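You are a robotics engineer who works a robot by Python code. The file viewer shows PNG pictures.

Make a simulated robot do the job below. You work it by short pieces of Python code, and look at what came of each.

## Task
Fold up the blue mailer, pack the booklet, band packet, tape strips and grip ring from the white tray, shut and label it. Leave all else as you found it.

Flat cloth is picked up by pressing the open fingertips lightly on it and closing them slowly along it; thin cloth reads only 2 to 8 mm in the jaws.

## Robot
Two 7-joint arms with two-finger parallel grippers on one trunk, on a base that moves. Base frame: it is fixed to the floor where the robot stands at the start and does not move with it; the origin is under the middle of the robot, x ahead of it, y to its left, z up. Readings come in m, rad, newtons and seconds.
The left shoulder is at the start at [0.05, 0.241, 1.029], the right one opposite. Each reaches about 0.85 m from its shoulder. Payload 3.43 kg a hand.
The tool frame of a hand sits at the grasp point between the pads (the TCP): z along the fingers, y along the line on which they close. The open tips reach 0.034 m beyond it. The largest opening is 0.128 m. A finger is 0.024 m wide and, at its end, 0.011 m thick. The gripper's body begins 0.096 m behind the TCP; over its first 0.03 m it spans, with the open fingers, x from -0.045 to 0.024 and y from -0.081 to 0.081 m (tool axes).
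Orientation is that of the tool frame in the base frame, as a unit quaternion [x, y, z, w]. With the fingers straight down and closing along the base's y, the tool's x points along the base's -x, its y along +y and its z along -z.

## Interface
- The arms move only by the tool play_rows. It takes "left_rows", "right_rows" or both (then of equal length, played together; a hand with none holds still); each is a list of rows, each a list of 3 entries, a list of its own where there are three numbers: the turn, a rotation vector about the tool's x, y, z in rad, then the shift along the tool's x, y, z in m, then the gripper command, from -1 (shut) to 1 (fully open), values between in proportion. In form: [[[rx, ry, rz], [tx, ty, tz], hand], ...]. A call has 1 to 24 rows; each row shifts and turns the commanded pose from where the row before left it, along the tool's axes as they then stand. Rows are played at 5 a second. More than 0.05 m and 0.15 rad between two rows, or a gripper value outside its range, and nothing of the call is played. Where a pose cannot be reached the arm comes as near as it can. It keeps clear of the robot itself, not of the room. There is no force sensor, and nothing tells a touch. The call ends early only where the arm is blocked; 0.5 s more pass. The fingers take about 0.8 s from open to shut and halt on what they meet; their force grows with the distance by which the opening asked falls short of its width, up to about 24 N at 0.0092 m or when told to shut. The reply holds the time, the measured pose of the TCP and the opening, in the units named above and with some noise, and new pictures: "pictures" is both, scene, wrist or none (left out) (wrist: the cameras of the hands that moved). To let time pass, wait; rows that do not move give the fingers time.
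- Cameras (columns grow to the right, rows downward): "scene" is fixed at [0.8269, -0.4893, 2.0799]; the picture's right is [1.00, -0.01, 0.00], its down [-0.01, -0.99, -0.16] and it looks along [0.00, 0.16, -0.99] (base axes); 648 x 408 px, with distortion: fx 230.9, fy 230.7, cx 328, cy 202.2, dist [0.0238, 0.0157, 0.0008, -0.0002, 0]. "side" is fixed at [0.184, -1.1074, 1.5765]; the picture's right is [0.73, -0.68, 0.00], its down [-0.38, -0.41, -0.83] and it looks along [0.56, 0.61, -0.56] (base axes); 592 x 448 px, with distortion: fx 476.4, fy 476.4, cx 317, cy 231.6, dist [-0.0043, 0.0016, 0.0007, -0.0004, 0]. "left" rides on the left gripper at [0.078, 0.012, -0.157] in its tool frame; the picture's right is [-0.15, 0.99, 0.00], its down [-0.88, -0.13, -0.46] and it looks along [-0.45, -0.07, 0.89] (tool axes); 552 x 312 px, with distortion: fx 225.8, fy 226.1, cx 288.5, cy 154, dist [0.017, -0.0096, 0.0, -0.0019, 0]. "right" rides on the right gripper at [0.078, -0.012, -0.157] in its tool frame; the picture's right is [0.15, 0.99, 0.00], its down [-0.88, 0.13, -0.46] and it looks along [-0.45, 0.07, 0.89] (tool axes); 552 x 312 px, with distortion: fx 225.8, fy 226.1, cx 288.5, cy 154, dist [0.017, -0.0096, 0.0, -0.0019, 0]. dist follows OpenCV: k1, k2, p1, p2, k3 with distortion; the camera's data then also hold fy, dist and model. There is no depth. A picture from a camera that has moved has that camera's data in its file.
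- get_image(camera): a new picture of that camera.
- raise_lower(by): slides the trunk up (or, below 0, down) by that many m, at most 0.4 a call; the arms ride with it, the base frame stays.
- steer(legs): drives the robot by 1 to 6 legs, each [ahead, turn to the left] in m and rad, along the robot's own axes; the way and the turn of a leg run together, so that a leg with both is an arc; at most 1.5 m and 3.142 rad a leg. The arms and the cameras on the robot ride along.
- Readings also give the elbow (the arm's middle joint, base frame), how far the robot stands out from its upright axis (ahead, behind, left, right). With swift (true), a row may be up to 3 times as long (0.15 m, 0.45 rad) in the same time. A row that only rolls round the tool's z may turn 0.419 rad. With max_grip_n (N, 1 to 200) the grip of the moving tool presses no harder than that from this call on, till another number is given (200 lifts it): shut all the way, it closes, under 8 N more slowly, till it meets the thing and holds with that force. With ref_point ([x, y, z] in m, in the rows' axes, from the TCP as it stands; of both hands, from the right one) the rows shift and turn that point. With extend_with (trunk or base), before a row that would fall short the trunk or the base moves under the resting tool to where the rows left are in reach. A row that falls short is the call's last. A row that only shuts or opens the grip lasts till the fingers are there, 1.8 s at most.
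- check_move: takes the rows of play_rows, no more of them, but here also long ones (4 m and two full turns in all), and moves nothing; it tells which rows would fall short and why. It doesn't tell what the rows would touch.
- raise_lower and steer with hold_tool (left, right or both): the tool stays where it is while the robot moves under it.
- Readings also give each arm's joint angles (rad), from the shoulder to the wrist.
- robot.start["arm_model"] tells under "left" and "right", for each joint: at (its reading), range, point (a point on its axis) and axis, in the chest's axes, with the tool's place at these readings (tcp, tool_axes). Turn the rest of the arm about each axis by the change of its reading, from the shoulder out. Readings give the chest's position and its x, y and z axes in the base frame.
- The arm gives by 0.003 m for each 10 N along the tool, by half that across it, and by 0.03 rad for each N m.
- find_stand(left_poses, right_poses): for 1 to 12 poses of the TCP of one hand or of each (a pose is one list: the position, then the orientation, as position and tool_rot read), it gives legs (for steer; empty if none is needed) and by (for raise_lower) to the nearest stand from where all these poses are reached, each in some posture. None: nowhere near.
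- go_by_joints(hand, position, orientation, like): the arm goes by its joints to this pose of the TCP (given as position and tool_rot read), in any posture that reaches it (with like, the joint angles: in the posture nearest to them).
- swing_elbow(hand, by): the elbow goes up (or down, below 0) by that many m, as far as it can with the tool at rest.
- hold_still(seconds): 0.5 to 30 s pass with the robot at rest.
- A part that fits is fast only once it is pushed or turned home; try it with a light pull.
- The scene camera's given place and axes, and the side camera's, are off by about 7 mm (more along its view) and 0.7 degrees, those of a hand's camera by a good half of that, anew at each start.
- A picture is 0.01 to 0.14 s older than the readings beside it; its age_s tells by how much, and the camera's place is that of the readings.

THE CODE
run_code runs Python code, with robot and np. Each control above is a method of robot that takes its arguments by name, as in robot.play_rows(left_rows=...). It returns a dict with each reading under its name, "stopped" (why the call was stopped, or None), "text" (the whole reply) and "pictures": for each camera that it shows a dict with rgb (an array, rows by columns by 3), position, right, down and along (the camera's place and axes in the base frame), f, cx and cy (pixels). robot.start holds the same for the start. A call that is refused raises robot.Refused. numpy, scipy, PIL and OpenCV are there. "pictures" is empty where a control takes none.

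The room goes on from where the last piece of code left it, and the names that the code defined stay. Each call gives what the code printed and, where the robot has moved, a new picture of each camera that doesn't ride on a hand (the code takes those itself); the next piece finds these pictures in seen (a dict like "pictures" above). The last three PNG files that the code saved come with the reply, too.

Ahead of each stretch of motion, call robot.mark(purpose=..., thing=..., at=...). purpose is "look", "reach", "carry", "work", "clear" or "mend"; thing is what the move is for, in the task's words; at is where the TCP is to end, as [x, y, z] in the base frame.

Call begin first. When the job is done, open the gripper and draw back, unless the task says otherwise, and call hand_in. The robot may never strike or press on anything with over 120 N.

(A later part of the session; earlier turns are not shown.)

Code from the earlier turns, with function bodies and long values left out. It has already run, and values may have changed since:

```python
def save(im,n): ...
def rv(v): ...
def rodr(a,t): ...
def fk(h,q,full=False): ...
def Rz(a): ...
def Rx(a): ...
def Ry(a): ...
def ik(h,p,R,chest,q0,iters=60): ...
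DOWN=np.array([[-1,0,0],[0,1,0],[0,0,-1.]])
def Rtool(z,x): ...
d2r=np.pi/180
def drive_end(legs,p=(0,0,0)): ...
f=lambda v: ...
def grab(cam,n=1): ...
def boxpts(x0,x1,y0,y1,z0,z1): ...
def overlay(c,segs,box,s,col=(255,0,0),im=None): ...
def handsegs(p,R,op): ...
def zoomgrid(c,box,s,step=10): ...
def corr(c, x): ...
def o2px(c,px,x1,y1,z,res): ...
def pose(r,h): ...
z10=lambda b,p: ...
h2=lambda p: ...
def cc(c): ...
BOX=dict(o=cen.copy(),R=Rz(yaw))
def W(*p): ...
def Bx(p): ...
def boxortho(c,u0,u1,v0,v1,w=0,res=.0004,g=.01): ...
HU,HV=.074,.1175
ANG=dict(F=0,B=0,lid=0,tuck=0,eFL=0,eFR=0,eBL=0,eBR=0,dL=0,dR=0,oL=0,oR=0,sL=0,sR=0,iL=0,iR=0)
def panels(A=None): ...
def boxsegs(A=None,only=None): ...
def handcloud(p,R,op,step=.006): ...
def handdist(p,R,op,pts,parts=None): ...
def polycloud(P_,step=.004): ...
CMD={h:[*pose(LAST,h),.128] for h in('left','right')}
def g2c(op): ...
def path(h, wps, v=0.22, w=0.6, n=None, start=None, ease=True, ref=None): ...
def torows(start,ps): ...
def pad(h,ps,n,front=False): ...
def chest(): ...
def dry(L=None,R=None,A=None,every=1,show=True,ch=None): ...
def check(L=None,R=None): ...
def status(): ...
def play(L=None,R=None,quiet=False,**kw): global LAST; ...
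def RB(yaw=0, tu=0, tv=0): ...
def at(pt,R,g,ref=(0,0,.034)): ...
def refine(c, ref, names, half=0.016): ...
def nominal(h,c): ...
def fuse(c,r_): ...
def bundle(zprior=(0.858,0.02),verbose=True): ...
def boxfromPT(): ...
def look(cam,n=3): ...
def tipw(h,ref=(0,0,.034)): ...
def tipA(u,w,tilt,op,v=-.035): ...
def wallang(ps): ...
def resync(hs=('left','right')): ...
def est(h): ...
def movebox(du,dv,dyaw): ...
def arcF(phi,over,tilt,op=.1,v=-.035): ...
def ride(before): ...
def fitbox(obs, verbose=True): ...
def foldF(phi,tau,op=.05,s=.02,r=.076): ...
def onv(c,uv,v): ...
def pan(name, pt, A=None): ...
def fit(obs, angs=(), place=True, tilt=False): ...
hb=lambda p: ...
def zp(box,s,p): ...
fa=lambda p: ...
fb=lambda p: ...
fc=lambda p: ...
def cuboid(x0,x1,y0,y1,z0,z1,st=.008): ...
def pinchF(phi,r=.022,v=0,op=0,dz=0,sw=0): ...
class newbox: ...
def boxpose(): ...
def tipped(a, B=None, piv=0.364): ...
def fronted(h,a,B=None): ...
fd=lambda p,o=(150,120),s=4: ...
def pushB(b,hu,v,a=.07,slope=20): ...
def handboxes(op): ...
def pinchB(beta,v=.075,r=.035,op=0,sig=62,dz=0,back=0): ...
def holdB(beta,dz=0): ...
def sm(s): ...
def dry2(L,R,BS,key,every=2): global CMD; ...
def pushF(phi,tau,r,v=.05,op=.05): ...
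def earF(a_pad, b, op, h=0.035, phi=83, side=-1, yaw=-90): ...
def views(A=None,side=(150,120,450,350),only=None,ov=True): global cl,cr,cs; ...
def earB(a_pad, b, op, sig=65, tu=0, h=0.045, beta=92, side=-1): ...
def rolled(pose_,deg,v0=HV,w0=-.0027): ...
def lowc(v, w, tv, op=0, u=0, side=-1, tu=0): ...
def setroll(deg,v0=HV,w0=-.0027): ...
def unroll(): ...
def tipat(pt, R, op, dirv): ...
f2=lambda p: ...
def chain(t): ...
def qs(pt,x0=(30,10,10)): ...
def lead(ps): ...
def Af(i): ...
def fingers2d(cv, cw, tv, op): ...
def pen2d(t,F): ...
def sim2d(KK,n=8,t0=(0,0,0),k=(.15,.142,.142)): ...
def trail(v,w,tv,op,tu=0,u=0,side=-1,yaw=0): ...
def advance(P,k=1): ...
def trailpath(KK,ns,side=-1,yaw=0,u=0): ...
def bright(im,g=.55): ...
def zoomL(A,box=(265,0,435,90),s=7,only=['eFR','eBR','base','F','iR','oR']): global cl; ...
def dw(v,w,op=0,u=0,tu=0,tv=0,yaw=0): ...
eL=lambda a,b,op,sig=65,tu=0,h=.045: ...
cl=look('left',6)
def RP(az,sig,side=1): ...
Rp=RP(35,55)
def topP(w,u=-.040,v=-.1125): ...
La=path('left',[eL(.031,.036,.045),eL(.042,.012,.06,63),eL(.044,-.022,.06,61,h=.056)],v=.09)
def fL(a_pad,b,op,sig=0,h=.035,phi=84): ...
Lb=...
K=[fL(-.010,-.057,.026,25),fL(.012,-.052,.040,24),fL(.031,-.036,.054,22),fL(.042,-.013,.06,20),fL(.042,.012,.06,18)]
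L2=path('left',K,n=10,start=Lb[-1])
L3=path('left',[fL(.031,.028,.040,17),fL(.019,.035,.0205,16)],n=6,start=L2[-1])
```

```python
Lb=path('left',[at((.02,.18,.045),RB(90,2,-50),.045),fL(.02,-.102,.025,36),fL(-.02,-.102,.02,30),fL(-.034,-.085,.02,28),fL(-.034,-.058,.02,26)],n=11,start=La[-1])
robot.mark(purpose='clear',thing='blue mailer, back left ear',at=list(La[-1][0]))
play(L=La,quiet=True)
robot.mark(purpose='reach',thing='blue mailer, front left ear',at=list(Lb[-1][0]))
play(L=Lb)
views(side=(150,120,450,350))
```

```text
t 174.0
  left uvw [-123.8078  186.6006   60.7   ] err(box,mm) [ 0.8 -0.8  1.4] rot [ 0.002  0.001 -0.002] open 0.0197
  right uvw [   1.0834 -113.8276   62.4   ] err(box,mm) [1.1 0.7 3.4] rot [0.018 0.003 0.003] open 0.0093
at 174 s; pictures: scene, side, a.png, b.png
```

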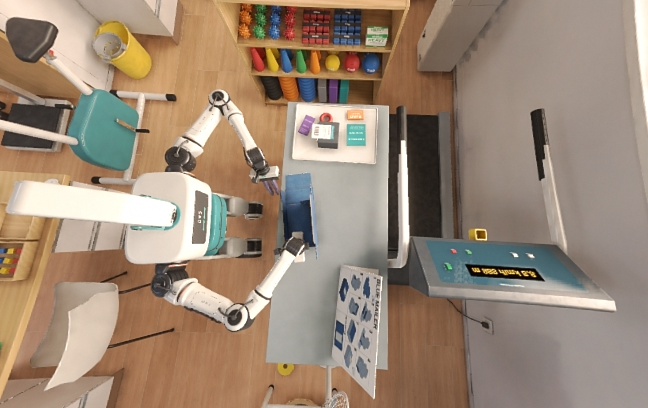

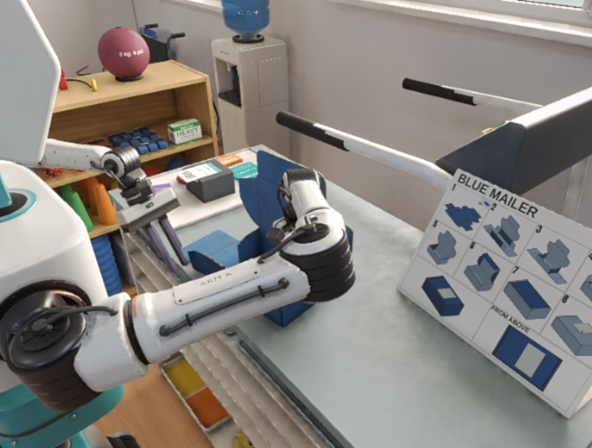

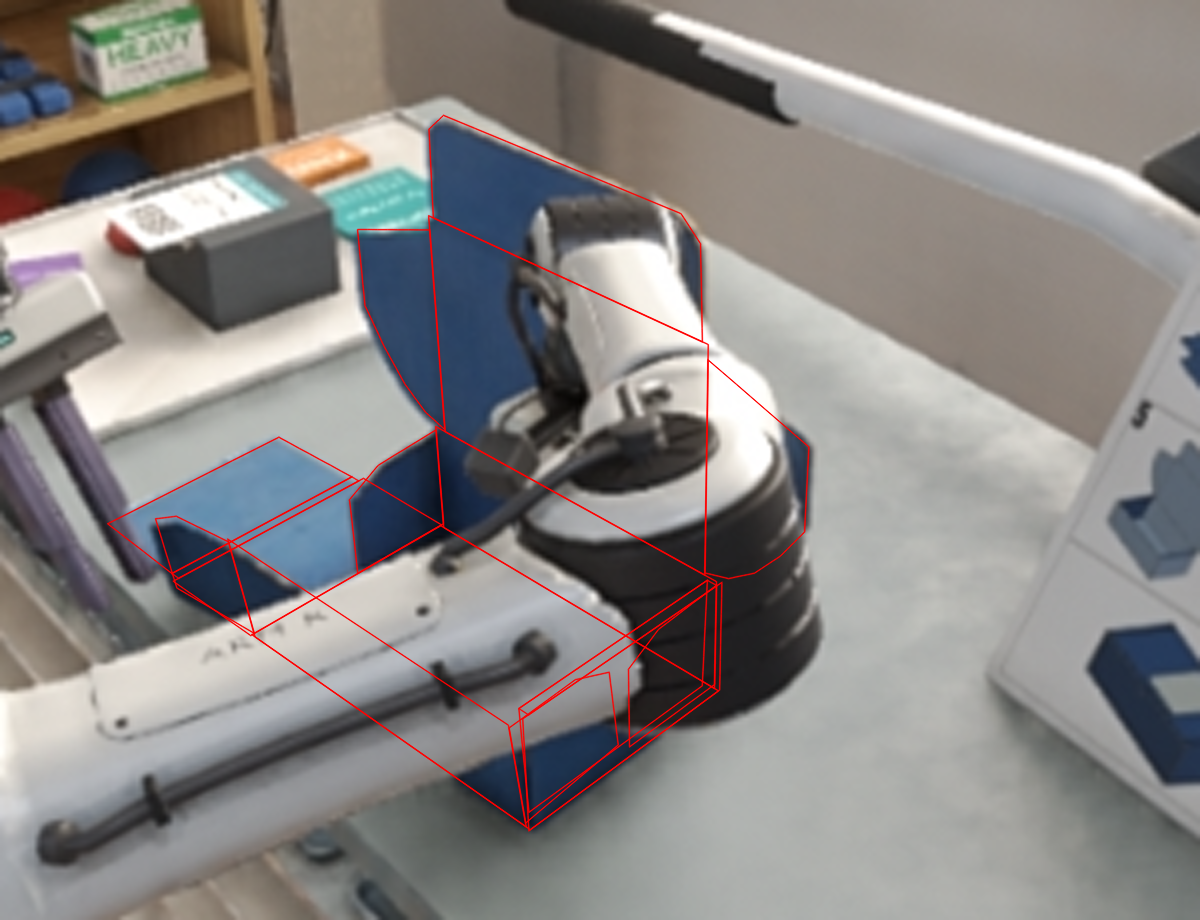

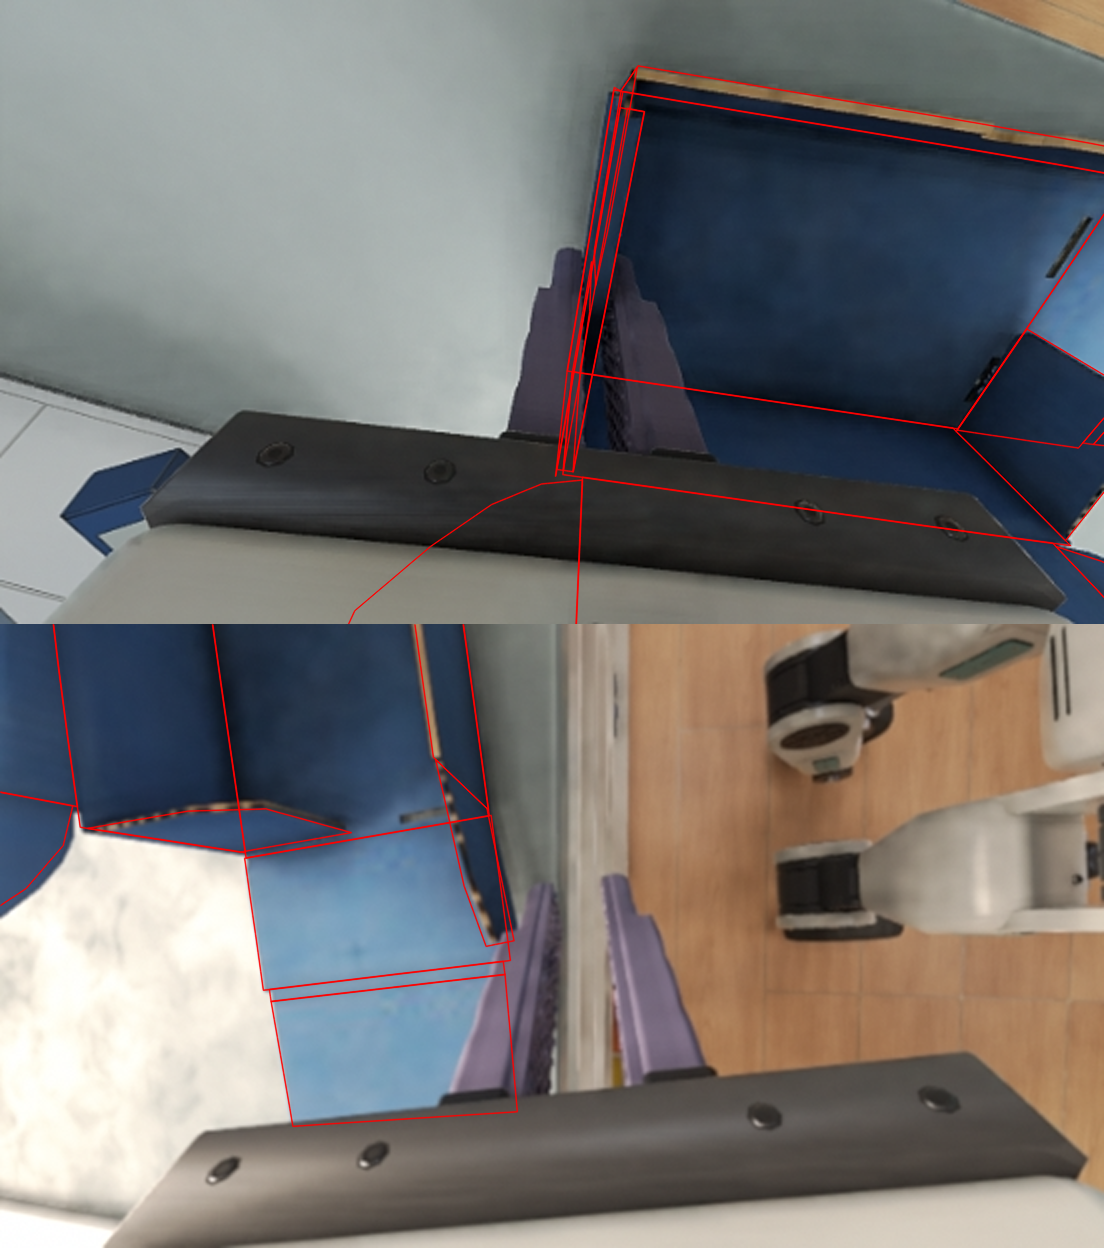

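```python
L2=path('left',K,n=10)
L3=path('left',[fL(.031,.028,.040,17,phi=86),fL(.019,.035,.0205,16,phi=89)],n=6,start=L2[-1])
robot.mark(purpose='work',thing='blue mailer, fold front left ear',at=list(L3[-1][0]))
play(L=L2+L3)
LAST=robot.hold_still(seconds=3)
views({'eFL':158,'F':88},side=(150,120,450,350))
```

```text
t 177.5
  left uvw [-66.8008  88.9606  67.7   ] err(box,mm) [-0.4  0.1  1.2] rot [ 0.003  0.004 -0.004] open 0.0213
  right uvw [   1.833  -113.2909   62.9   ] err(box,mm) [1.8 1.2 3.9] rot [ 0.02  -0.001 -0.003] open 0.0093
at 180 s; pictures: scene, side, a.png, b.png
```

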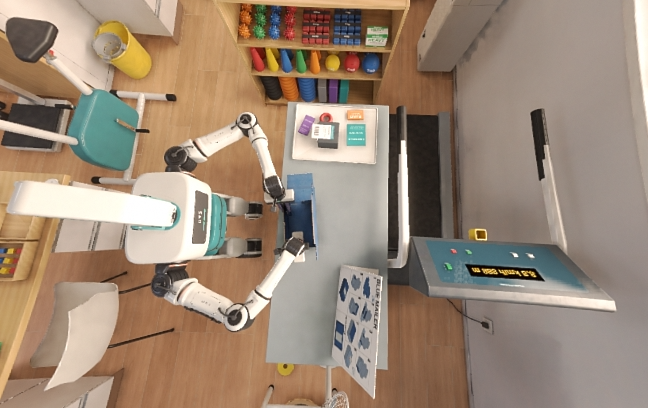

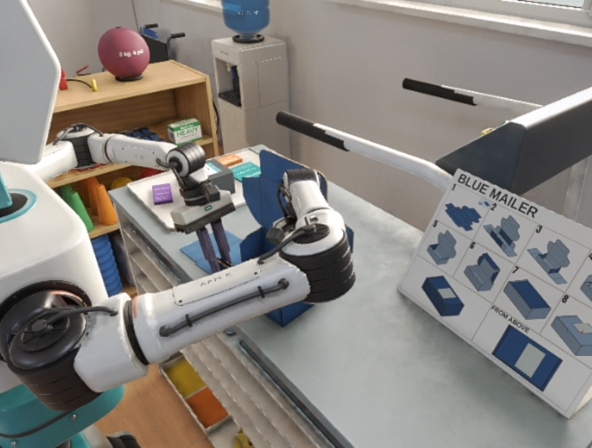

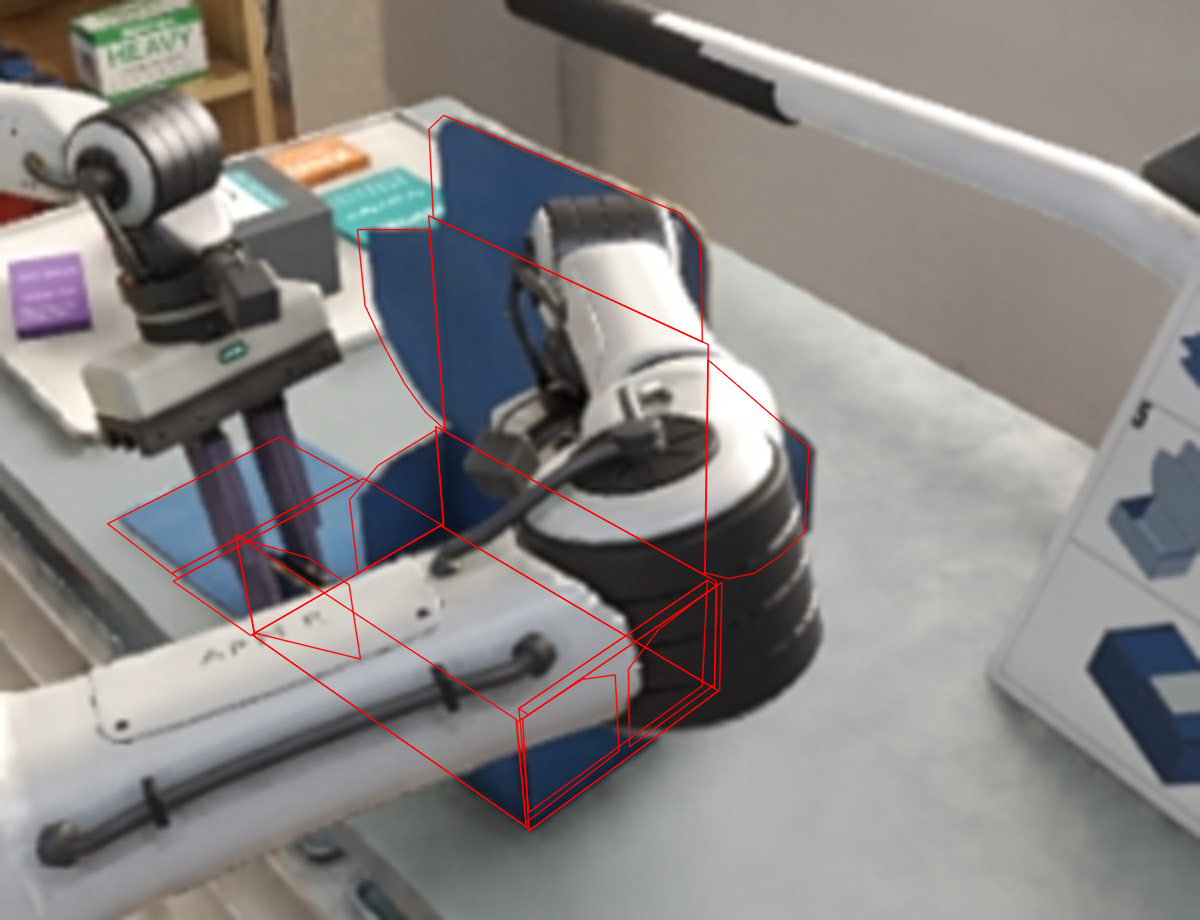

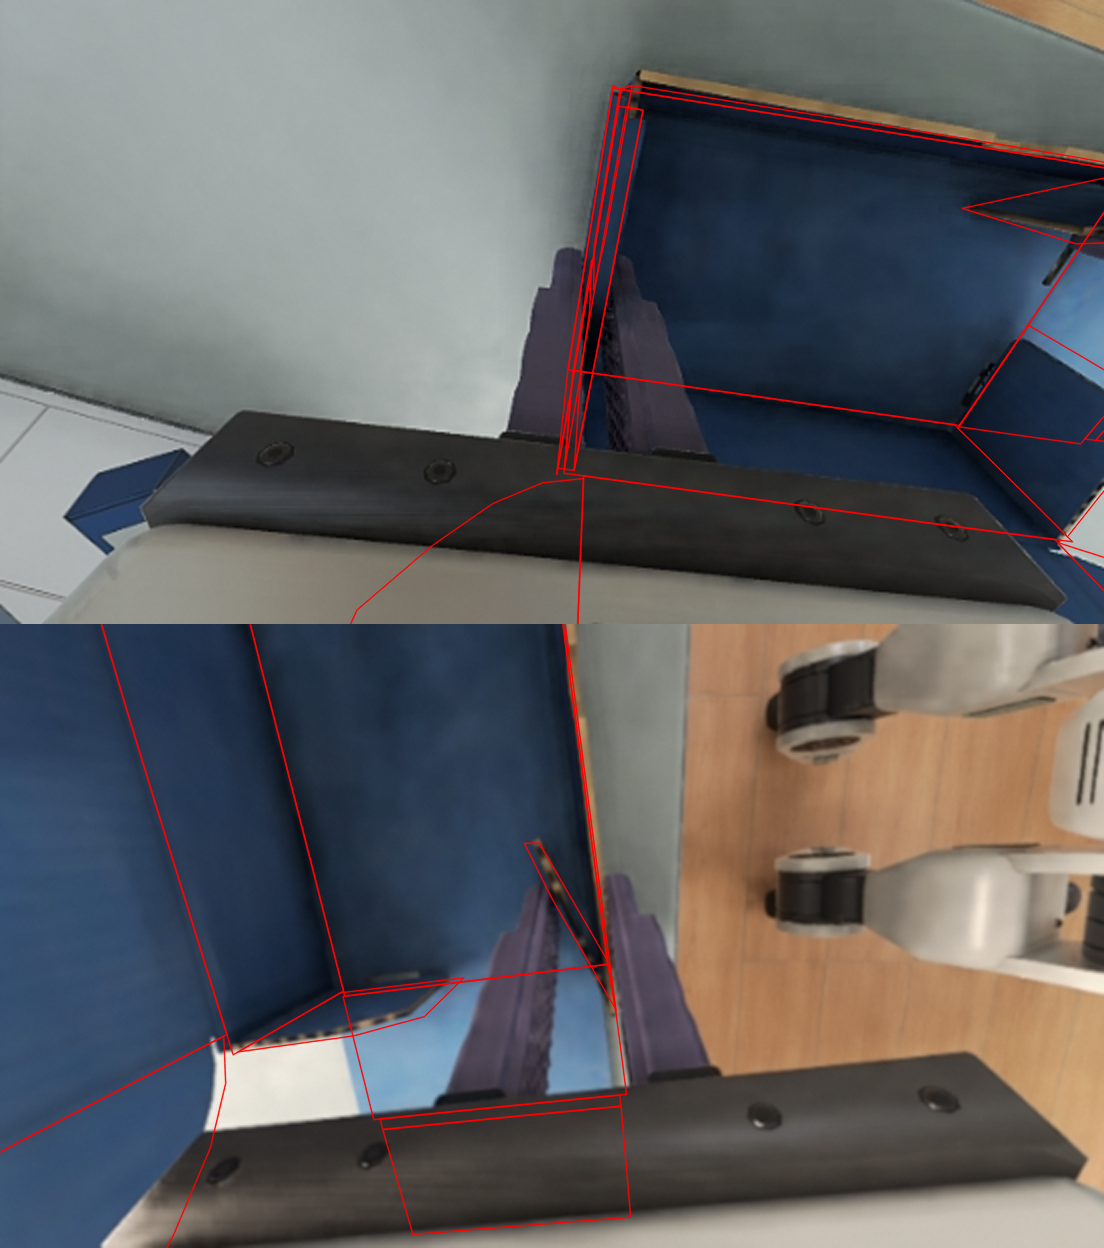

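```python
def corner(pt,R,op,dirv):
    C=np.array([[x,y*(op/2+.0105),.034] for x in(-.012,.012) for y in(-1,1)]);D=(C@R.T)@BOX['R'];c=D[(D@np.array(dirv,float)).argmax()]
    return [W(*pt)-BOX['R']@c,R,op]
ANG.update(eFL=90,F=84)
Rp=RP(38,58)
def topP(w,u=-.046,v=-.1125): return at((u,v,w),Rp,0,(-.012,0,.034))
La=path('left',[fL(.034,.030,.05,17,h=.055,phi=87),fL(.036,.030,.05,20,h=.10,phi=87)],v=.1)
Lb=path('left',[at((-.11,.01,.105),RP(18,40),.015),corner((-.105,-.07,.075),Rp,0,(1,0,0)),corner((-.090,-.082,.060),Rp,0,(1,0,0))],v=.17,start=La[-1])
Lc=[corner((u,-.084,.060),Rp,0,(1,0,0)) for u in(-.084,-.079,-.075,-.073)]
Ld=[corner((-.078,-.087,.072),Rp,0,(1,0,0)),corner((-.075,-.095,.095),Rp,0,(1,0,0)),topP(.094,-.055),topP(.088),topP(.078)]
print(len(La),len(Lb));dry(L=La+Lb+Lc+Ld,every=1);print(check(L=La+Lb+Lc+Ld))
```

```text
4 10
 0 | l ik 0/0.00 mg0.60(j4) z45 card243 F:7 eFL:10 | hh 96
 1 | l ik 0/0.00 mg0.58(j4) z63 card251 F:12 eFL:14 | hh 110
 2 | l ik 0/0.00 mg0.58(j4) z81 card260 F:12 eFL:19 | hh 113
 3 | l ik 0/0.00 mg0.58(j4) z96 card268  | hh 115
 4 | l ik 0/0.00 mg0.51(j4) z96 card270  | hh 107
 5 | l ik 0/0.00 mg0.44(j4) z97 card273  | hh 100
 6 | l ik 0/0.00 mg0.37(j4) z98 card279  | hh 93
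 7 | l ik 0/0.00 mg0.30(j4) z99 card287  | hh 88
 8 | l ik 0/0.00 mg0.24(j4) z99 card291  | hh 84
 9 | l ik 0/0.00 mg0.18(j4) z93 card296  | hh 85
10 | l ik 0/0.00 mg0.14(j4) z81 card300  | hh 94
11 | l ik 0/0.00 mg0.14(j4) z69 card305  | hh 100
12 | l ik 2/0.01 mg0.00(j5) z57 card311  | hh 97
13 | l ik 6/0.03 mg0.00(j5) z42 card310 F:10 | hh 80
14 | l ik 3/0.01 mg0.00(j5) z42 card310 F:4 | hh 74
15 | l ik 1/0.00 mg0.00(j5) z42 card308 F:-0 | hh 69
16 | l ik 0/0.00 mg0.01(j5) z42 card307 F:-2 | hh 65
17 | l ik 0/0.00 mg0.01(j5) z42 card306 F:-4 eFR:20 | hh 63
18 | l ik 0/0.00 mg0.03(j5) z54 card312 F:-1 eFR:19 | hh 67
19 | l ik 0/0.00 mg0.10(j5) z77 card313 F:1 | hh 63
20 | l ik 0/0.00 mg0.22(j5) z96 card281 sR:17 oR:17 iR:17 | hh 27
21 | l ik 0/0.00 mg0.22(j5) z90 card271 sR:11 iR:11 oR:11 | hh 18
22 | l ik 0/0.00 mg0.19(j5) z80 card267 sR:1 iR:1 oR:1 | hh 18
left hand would fall short: row 14 (row 14: joint 5 at its end (1 is at the shoulder); short by 0.009 m and 0.0 rad; another posture of the arm reaches the last pose; with extend_with the robot looks for a place from which the rows are in reach)
at 180 s; pictures: scene, side
```

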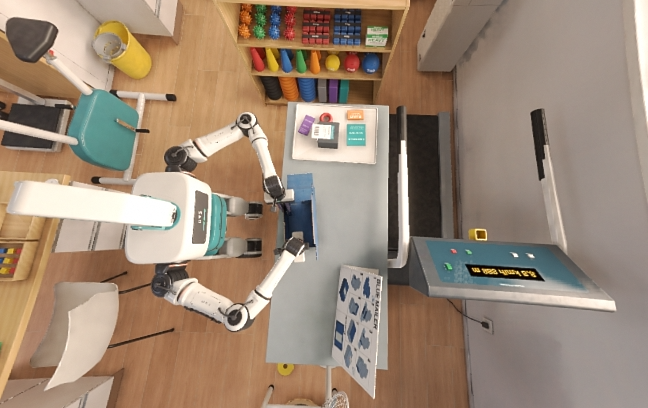

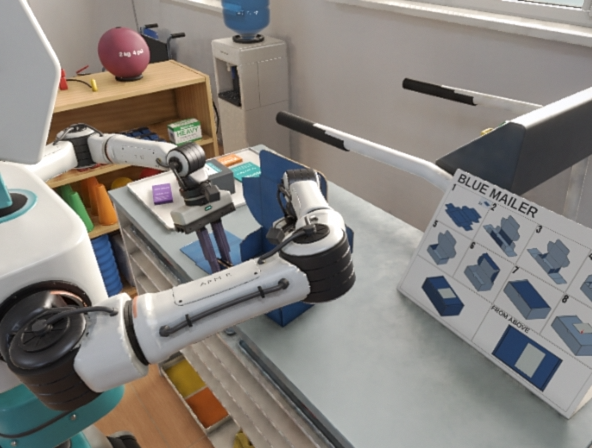

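```python
q0=np.array(LAST['left_joint angles']);print(q0);hcR=handcloud(*CMD['right'])
for az,sg in[(20,50),(20,58),(26,55),(26,62),(32,50),(32,55),(32,62),(40,45),(45,40)]:
    R_=RP(az,sg);txt='';q=q0.copy()
    for ps in(at((-.11,.01,.105),RP(az/2,(sg+17)/2),0),corner((-.090,-.082,.060),R_,0,(1,0,0)),corner((-.073,-.084,.060),R_,0,(1,0,0)),at((-.046,-.1125,.092),R_,0,(-.012,0,.034)),at((-.046,-.1125,.076),R_,0,(-.012,0,.034))):
        q,ep,er,mg,pts=ik('left',ps[0],ps[1],chest(),q,60);txt+=' | mg%.2f j5 %.2f j6 %.2f hh%.0f'%(mg,q[4],q[5],handdist(*ps,hcR)*1e3)
    print(az,sg,txt)
```

```text
[ 1.461  0.623 -1.442  1.871 -1.58   1.389 -0.276]
20 50  | mg0.40 j5 -1.60 j6 1.13 hh90 | mg0.37 j5 -2.28 j6 0.93 hh69 | mg0.43 j5 -2.24 j6 0.92 hh60 | mg0.63 j5 -2.04 j6 0.89 hh14 | mg0.63 j5 -2.07 j6 0.85 hh7
20 58  | mg0.36 j5 -1.63 j6 1.08 hh90 | mg0.34 j5 -2.40 j6 0.87 hh80 | mg0.40 j5 -2.35 j6 0.89 hh63 | mg0.56 j5 -2.20 j6 0.87 hh20 | mg0.57 j5 -2.22 j6 0.82 hh20
26 55  | mg0.35 j5 -1.66 j6 1.10 hh90 | mg0.30 j5 -2.54 j6 0.99 hh80 | mg0.36 j5 -2.49 j6 0.99 hh63 | mg0.53 j5 -2.31 j6 0.95 hh19 | mg0.52 j5 -2.34 j6 0.91 hh19
26 62  | mg0.32 j5 -1.70 j6 1.05 hh90 | mg0.24 j5 -2.63 j6 0.95 hh80 | mg0.29 j5 -2.57 j6 0.98 hh63 | mg0.41 j5 -2.45 j6 0.96 hh20 | mg0.39 j5 -2.47 j6 0.92 hh20
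32 50  | mg0.35 j5 -1.68 j6 1.14 hh90 | mg0.30 j5 -2.55 j6 1.10 hh73 | mg0.35 j5 -2.51 j6 1.07 hh63 | mg0.55 j5 -2.29 j6 0.99 hh17 | mg0.53 j5 -2.33 j6 0.97 hh17
32 55  | mg0.32 j5 -1.71 j6 1.10 hh90 | mg0.18 j5 -2.69 j6 1.09 hh80 | mg0.22 j5 -2.65 j6 1.07 hh63 | mg0.42 j5 -2.44 j6 1.01 hh18 | mg0.38 j5 -2.48 j6 0.98 hh18
32 62  | mg0.29 j5 -1.75 j6 1.05 hh90 | mg0.05 j5 -2.82 j6 1.04 hh80 | mg0.10 j5 -2.76 j6 1.05 hh63 | mg0.24 j5 -2.62 j6 1.04 hh19 | mg0.21 j5 -2.65 j6 0.99 hh20
40 45  | mg0.35 j5 -1.69 j6 1.17 hh90 | mg0.32 j5 -2.47 j6 1.19 hh57 | mg0.38 j5 -2.45 j6 1.14 hh45 | mg0.59 j5 -2.22 j6 1.05 hh7 | mg0.59 j5 -2.27 j6 1.04 hh12
45 40  | mg0.37 j5 -1.68 j6 1.20 hh90 | mg0.38 j5 -2.32 j6 1.21 hh41 | mg0.43 j5 -2.30 j6 1.17 hh28 | mg0.57 j5 -2.09 j6 1.09 hh-3 | mg0.57 j5 -2.13 j6 1.08 hh-1
at 180 s; pictures: none, as the robot has not moved
```

```python
Rp=RP(28,56)
Lb=path('left',[at((-.11,.01,.105),RP(14,40),.015),corner((-.105,-.07,.075),Rp,0,(1,0,0)),corner((-.090,-.086,.060),Rp,0,(1,0,0))],v=.17,start=La[-1])
print(check(L=La+Lb+[corner((-.073,-.088,.060),Rp,0,(1,0,0)),topP(.09)]))
robot.mark(purpose='clear',thing='blue mailer, front left ear',at=list(La[-1][0]))
play(L=La,quiet=True)
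robot.mark(purpose='reach',thing='blue mailer, front wall',at=list(Lb[-1][0]))
play(L=Lb)
views(side=(150,120,450,350))
```

```text
every row is in reach
t 184.1
  left uvw [-114.6039  -60.4416   70.4   ] err(box,mm) [ 1.1 -0.3  1.3] rot [ 0.004  0.001 -0.002] open 0.0
  right uvw [   1.6686 -112.875    62.7   ] err(box,mm) [1.7 1.6 3.7] rot [ 0.02  -0.001 -0.003] open 0.0093
at 184 s; pictures: scene, side, a.png, b.png
```

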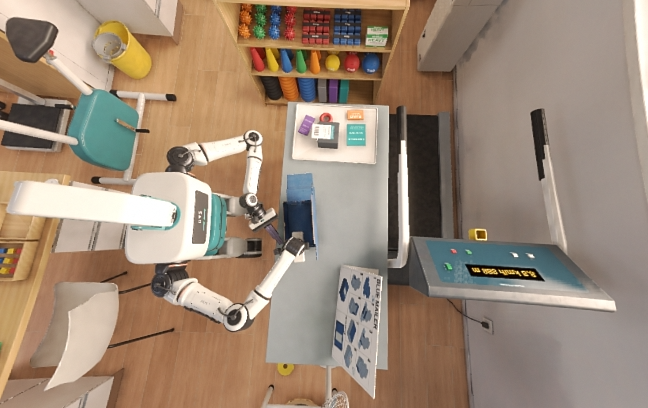

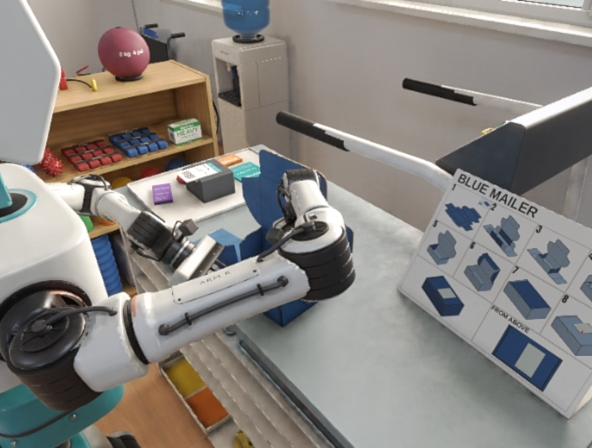

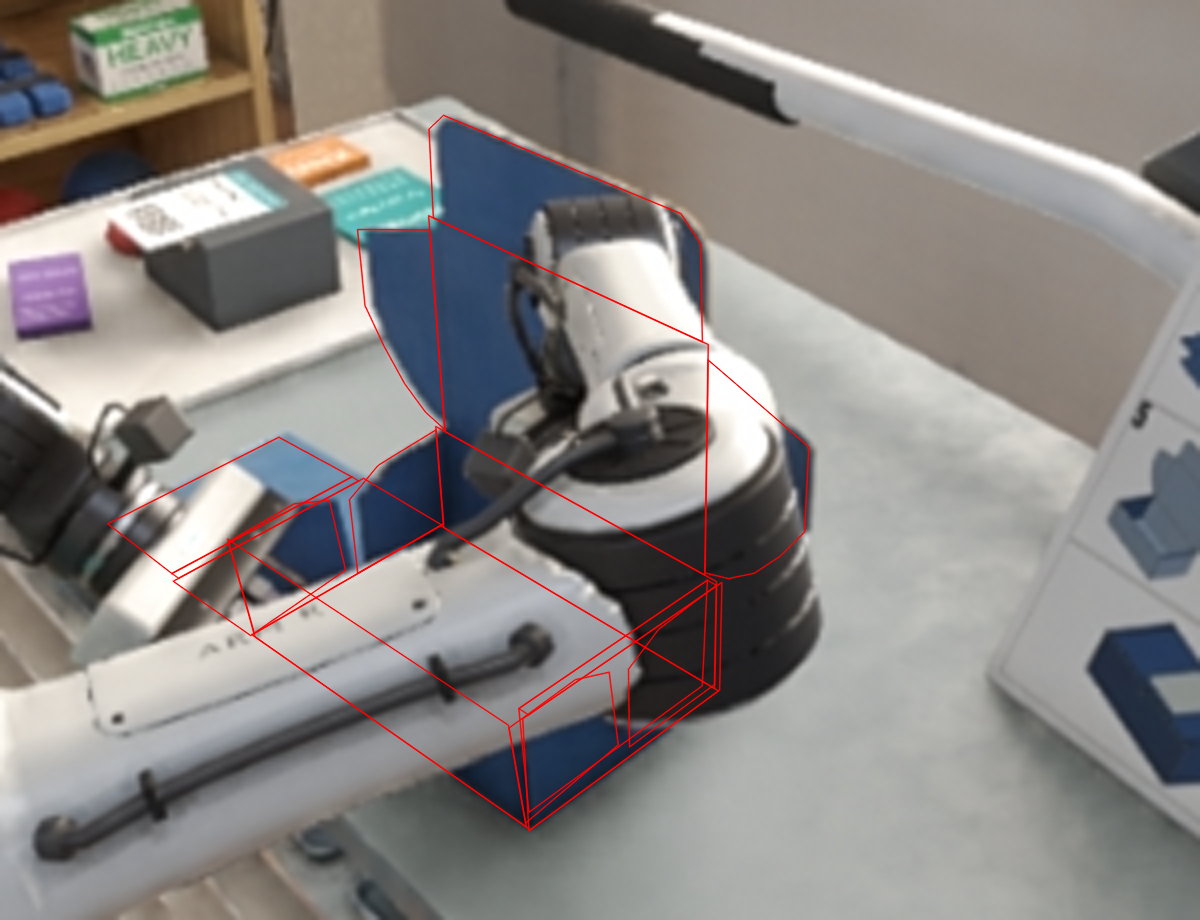

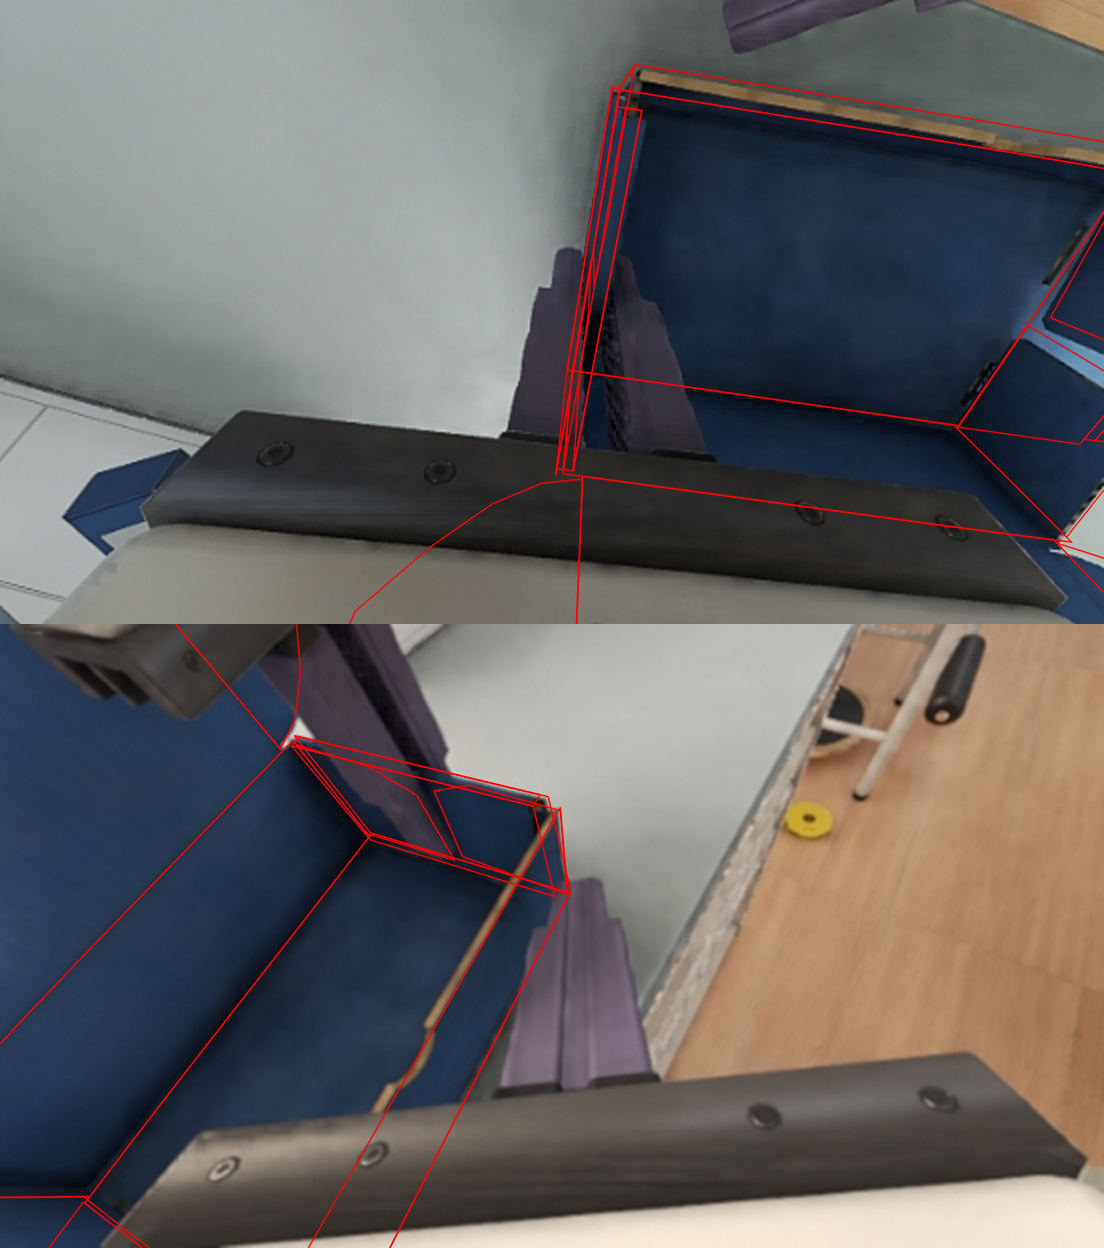

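```python
cl=look('left',6);cr=look('right',4)
save(bright(overlay(cl,[],(130,30,310,170),7),.55),'a.png')
save(bright(overlay(cr,[],(290,20,552,290),4),.55),'b.png')
save(bright(overlay(cl,[],(0,150,240,312),5),.55),'c.png')
```

```text
at 184 s; pictures: a.png, b.png, c.png
```

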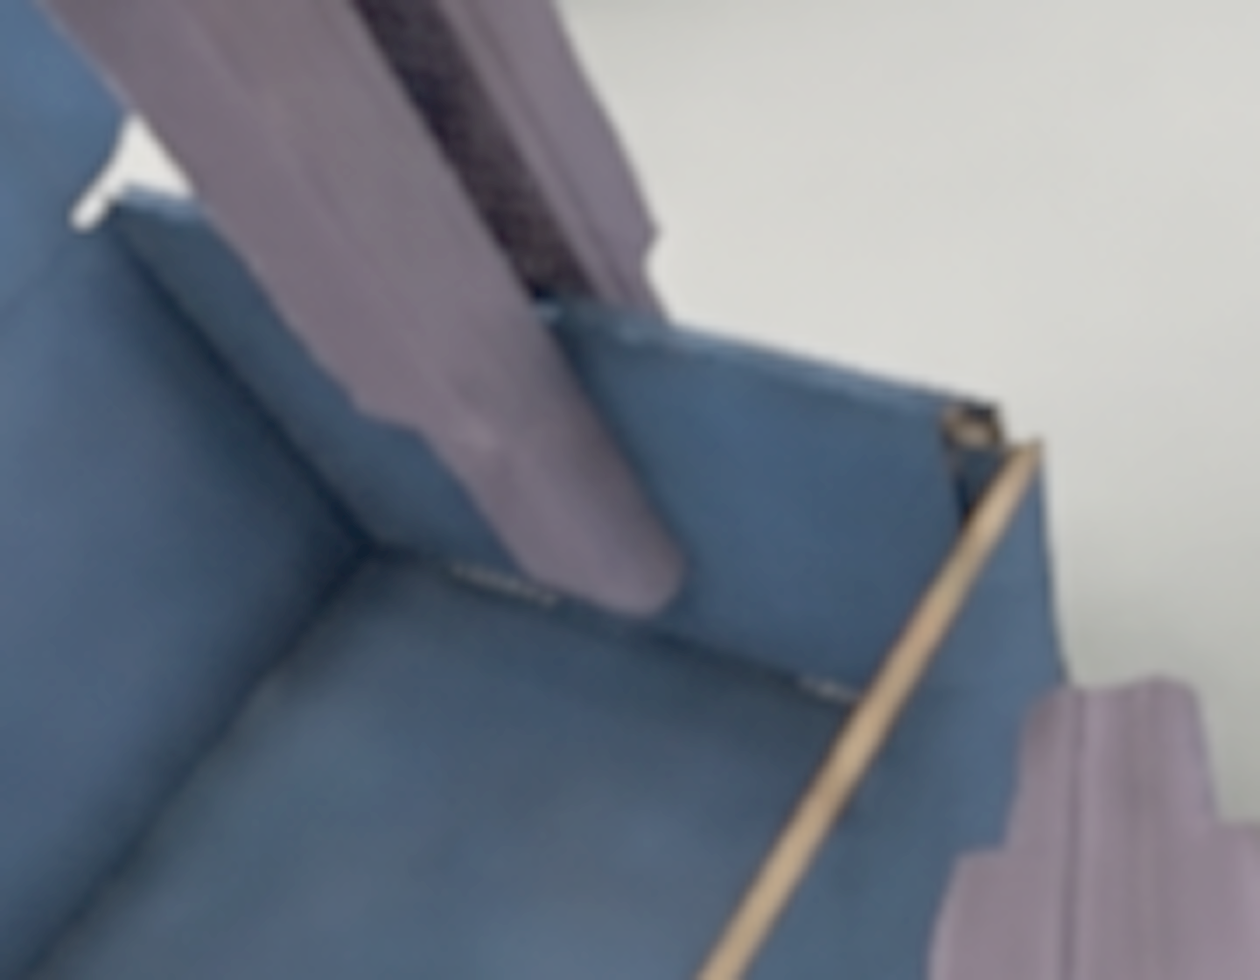

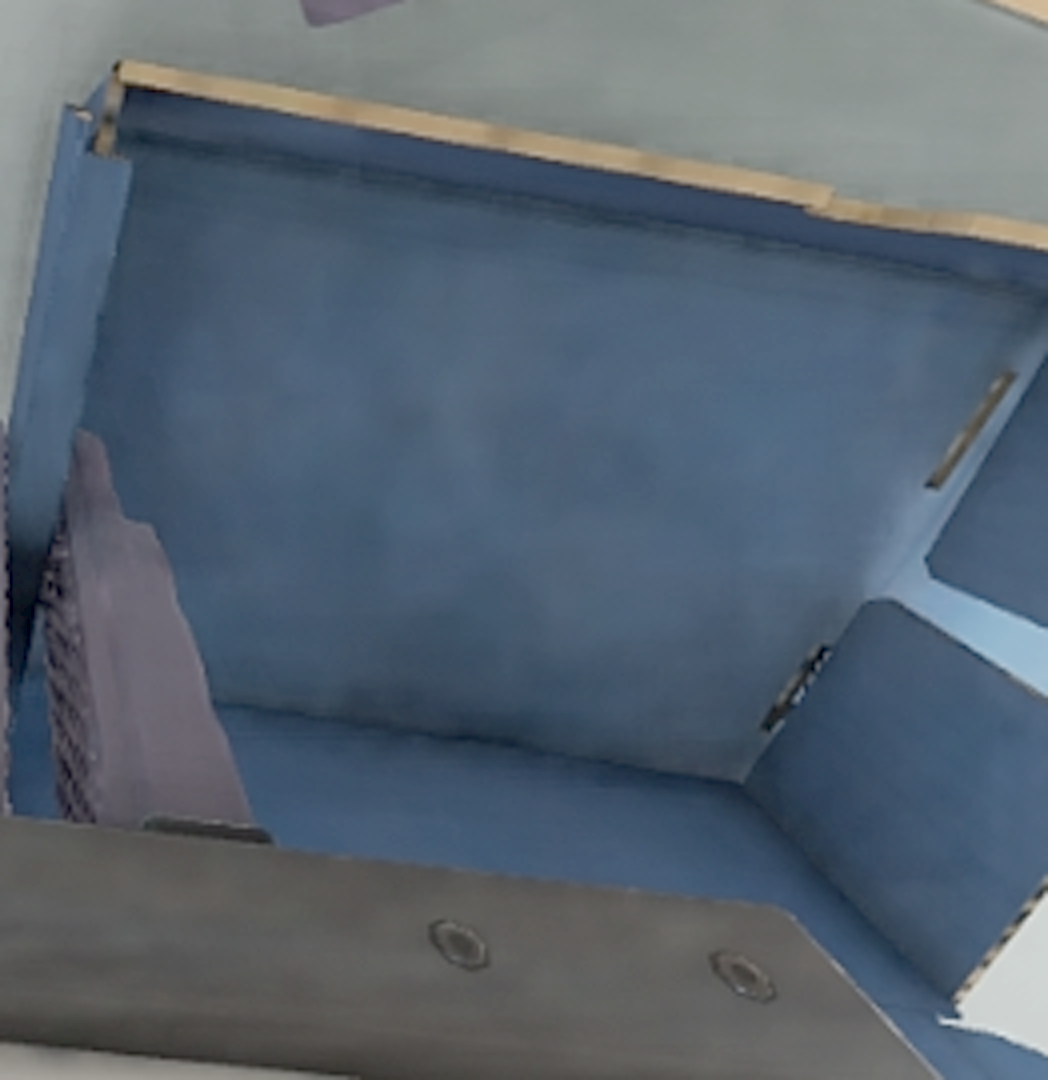

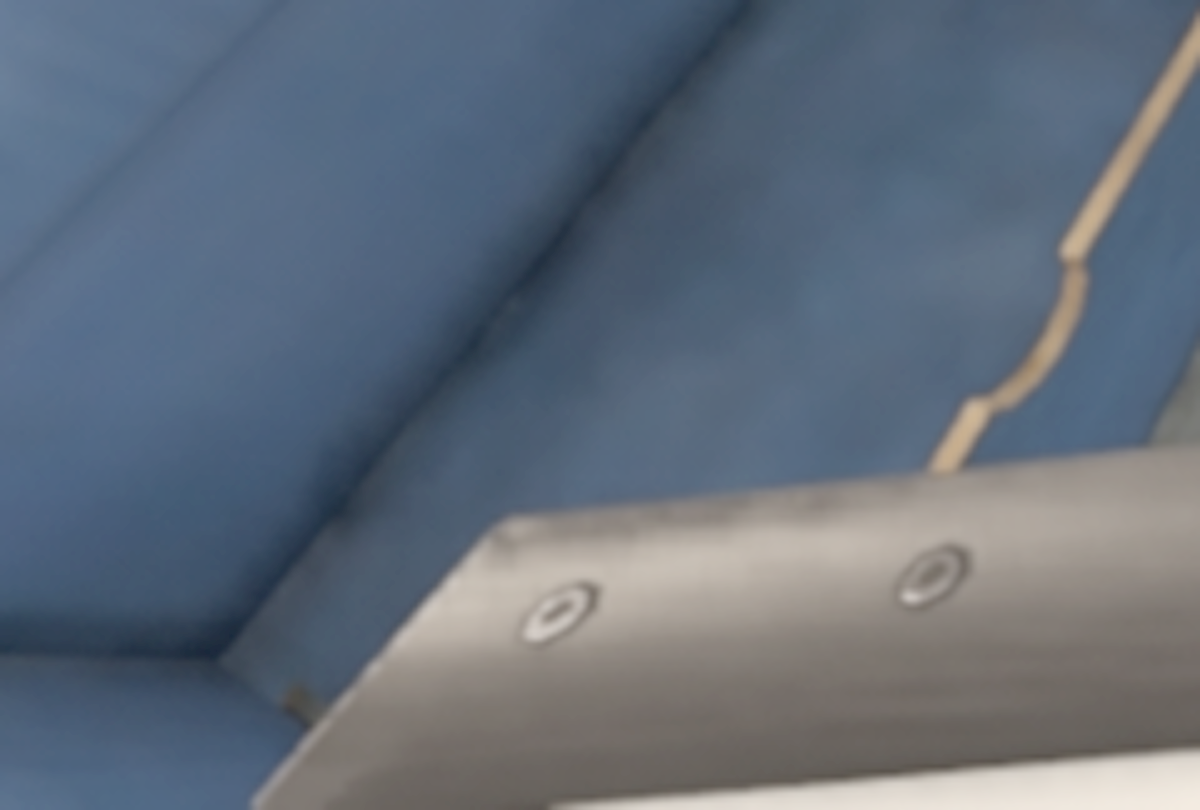

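```python
Lc=[corner((u,-.088,.060),Rp,0,(1,0,0)) for u in(-.085,-.080,-.076,-.073,-.0715,-.0715)]
robot.mark(purpose='work',thing='blue mailer, square the front wall',at=list(Lc[-1][0]))
play(L=Lc)
cl=look('left',5);cr=look('right',4)
save(bright(overlay(cl,[],(130,30,330,190),6),.55),'a.png')
save(bright(overlay(cr,[],(290,0,552,290),4),.55),'b.png')
```

```text
t 185.3
  left uvw [-101.3682  -62.9045   70.    ] err(box,mm) [-4.2 -0.8  0.9] rot [ 0.001  0.008 -0.013] open 0.0
  right uvw [   1.8853 -112.6931   61.2   ] err(box,mm) [1.9 1.8 2.2] rot [ 0.02  -0.001  0.001] open 0.0092
at 185 s; pictures: scene, side, a.png, b.png
```

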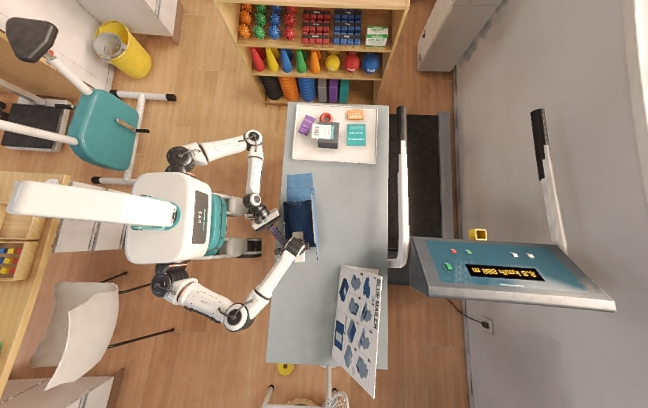

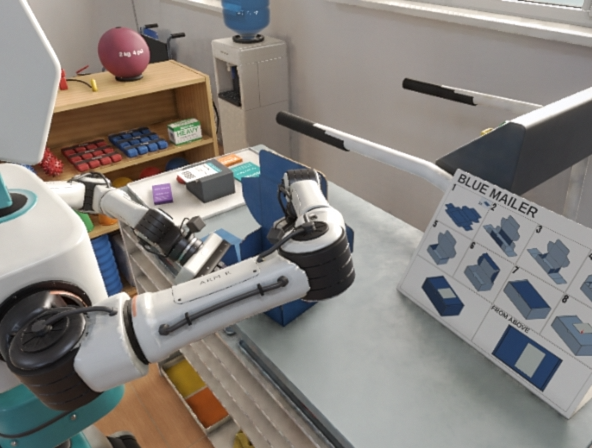

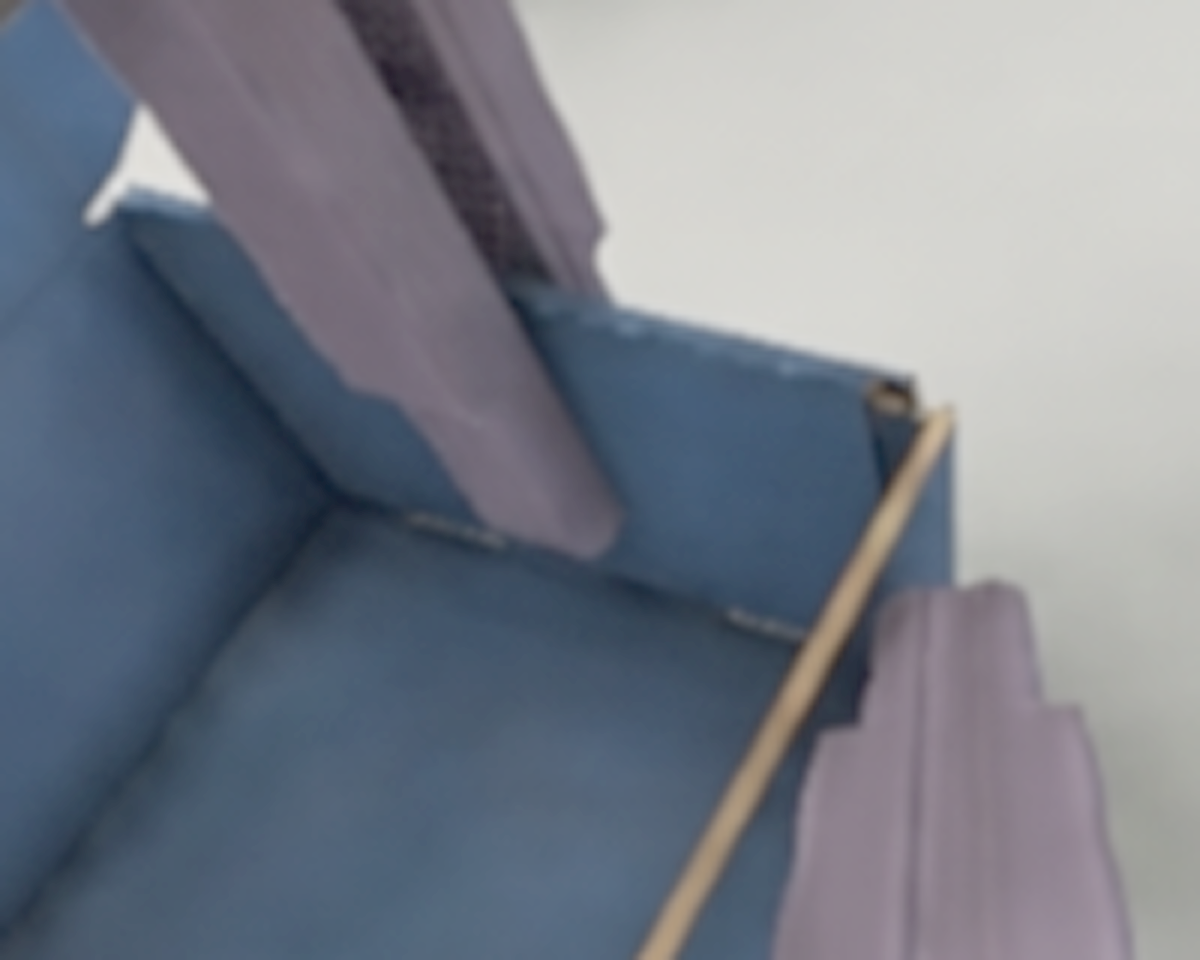

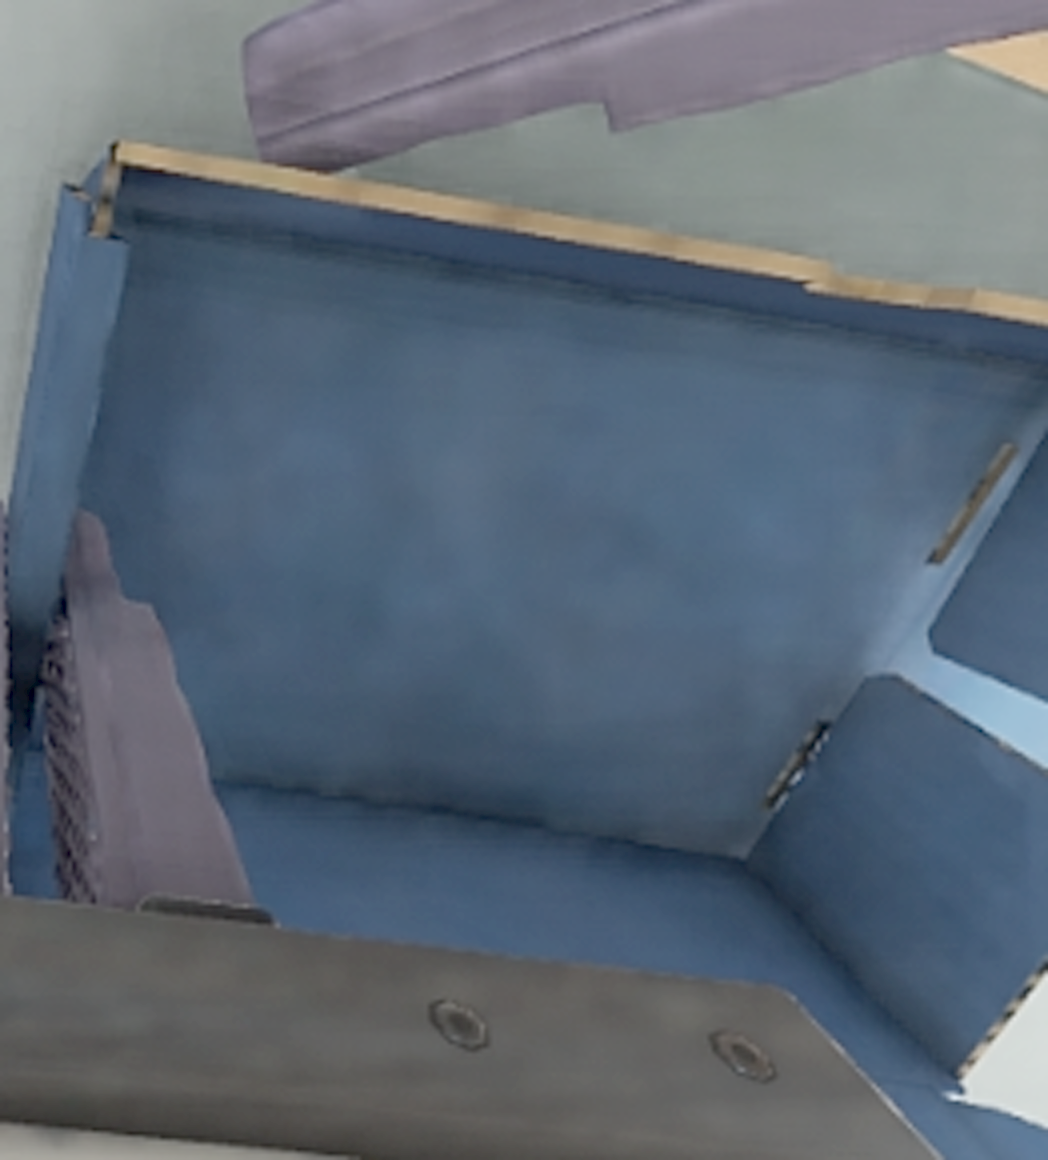

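```python
play(R=[CMD['right']]*5,max_grip_n=6)
cl=look('left',5);cr=look('right',4)
save(bright(overlay(cl,[],(130,30,330,190),6),.55),'a.png')
save(bright(overlay(cr,[],(290,0,552,290),4),.55),'b.png')
```

```text
t 186.4
  left uvw [-101.2599  -62.8136   70.    ] err(box,mm) [-4.1 -0.7  0.9] rot [ 0.001  0.007 -0.014] open 0.0
  right uvw [   1.9849 -112.7019   61.2   ] err(box,mm) [2.  1.8 2.2] rot [ 0.02  -0.003  0.001] open 0.0092
at 186 s; pictures: scene, side, a.png, b.png
```

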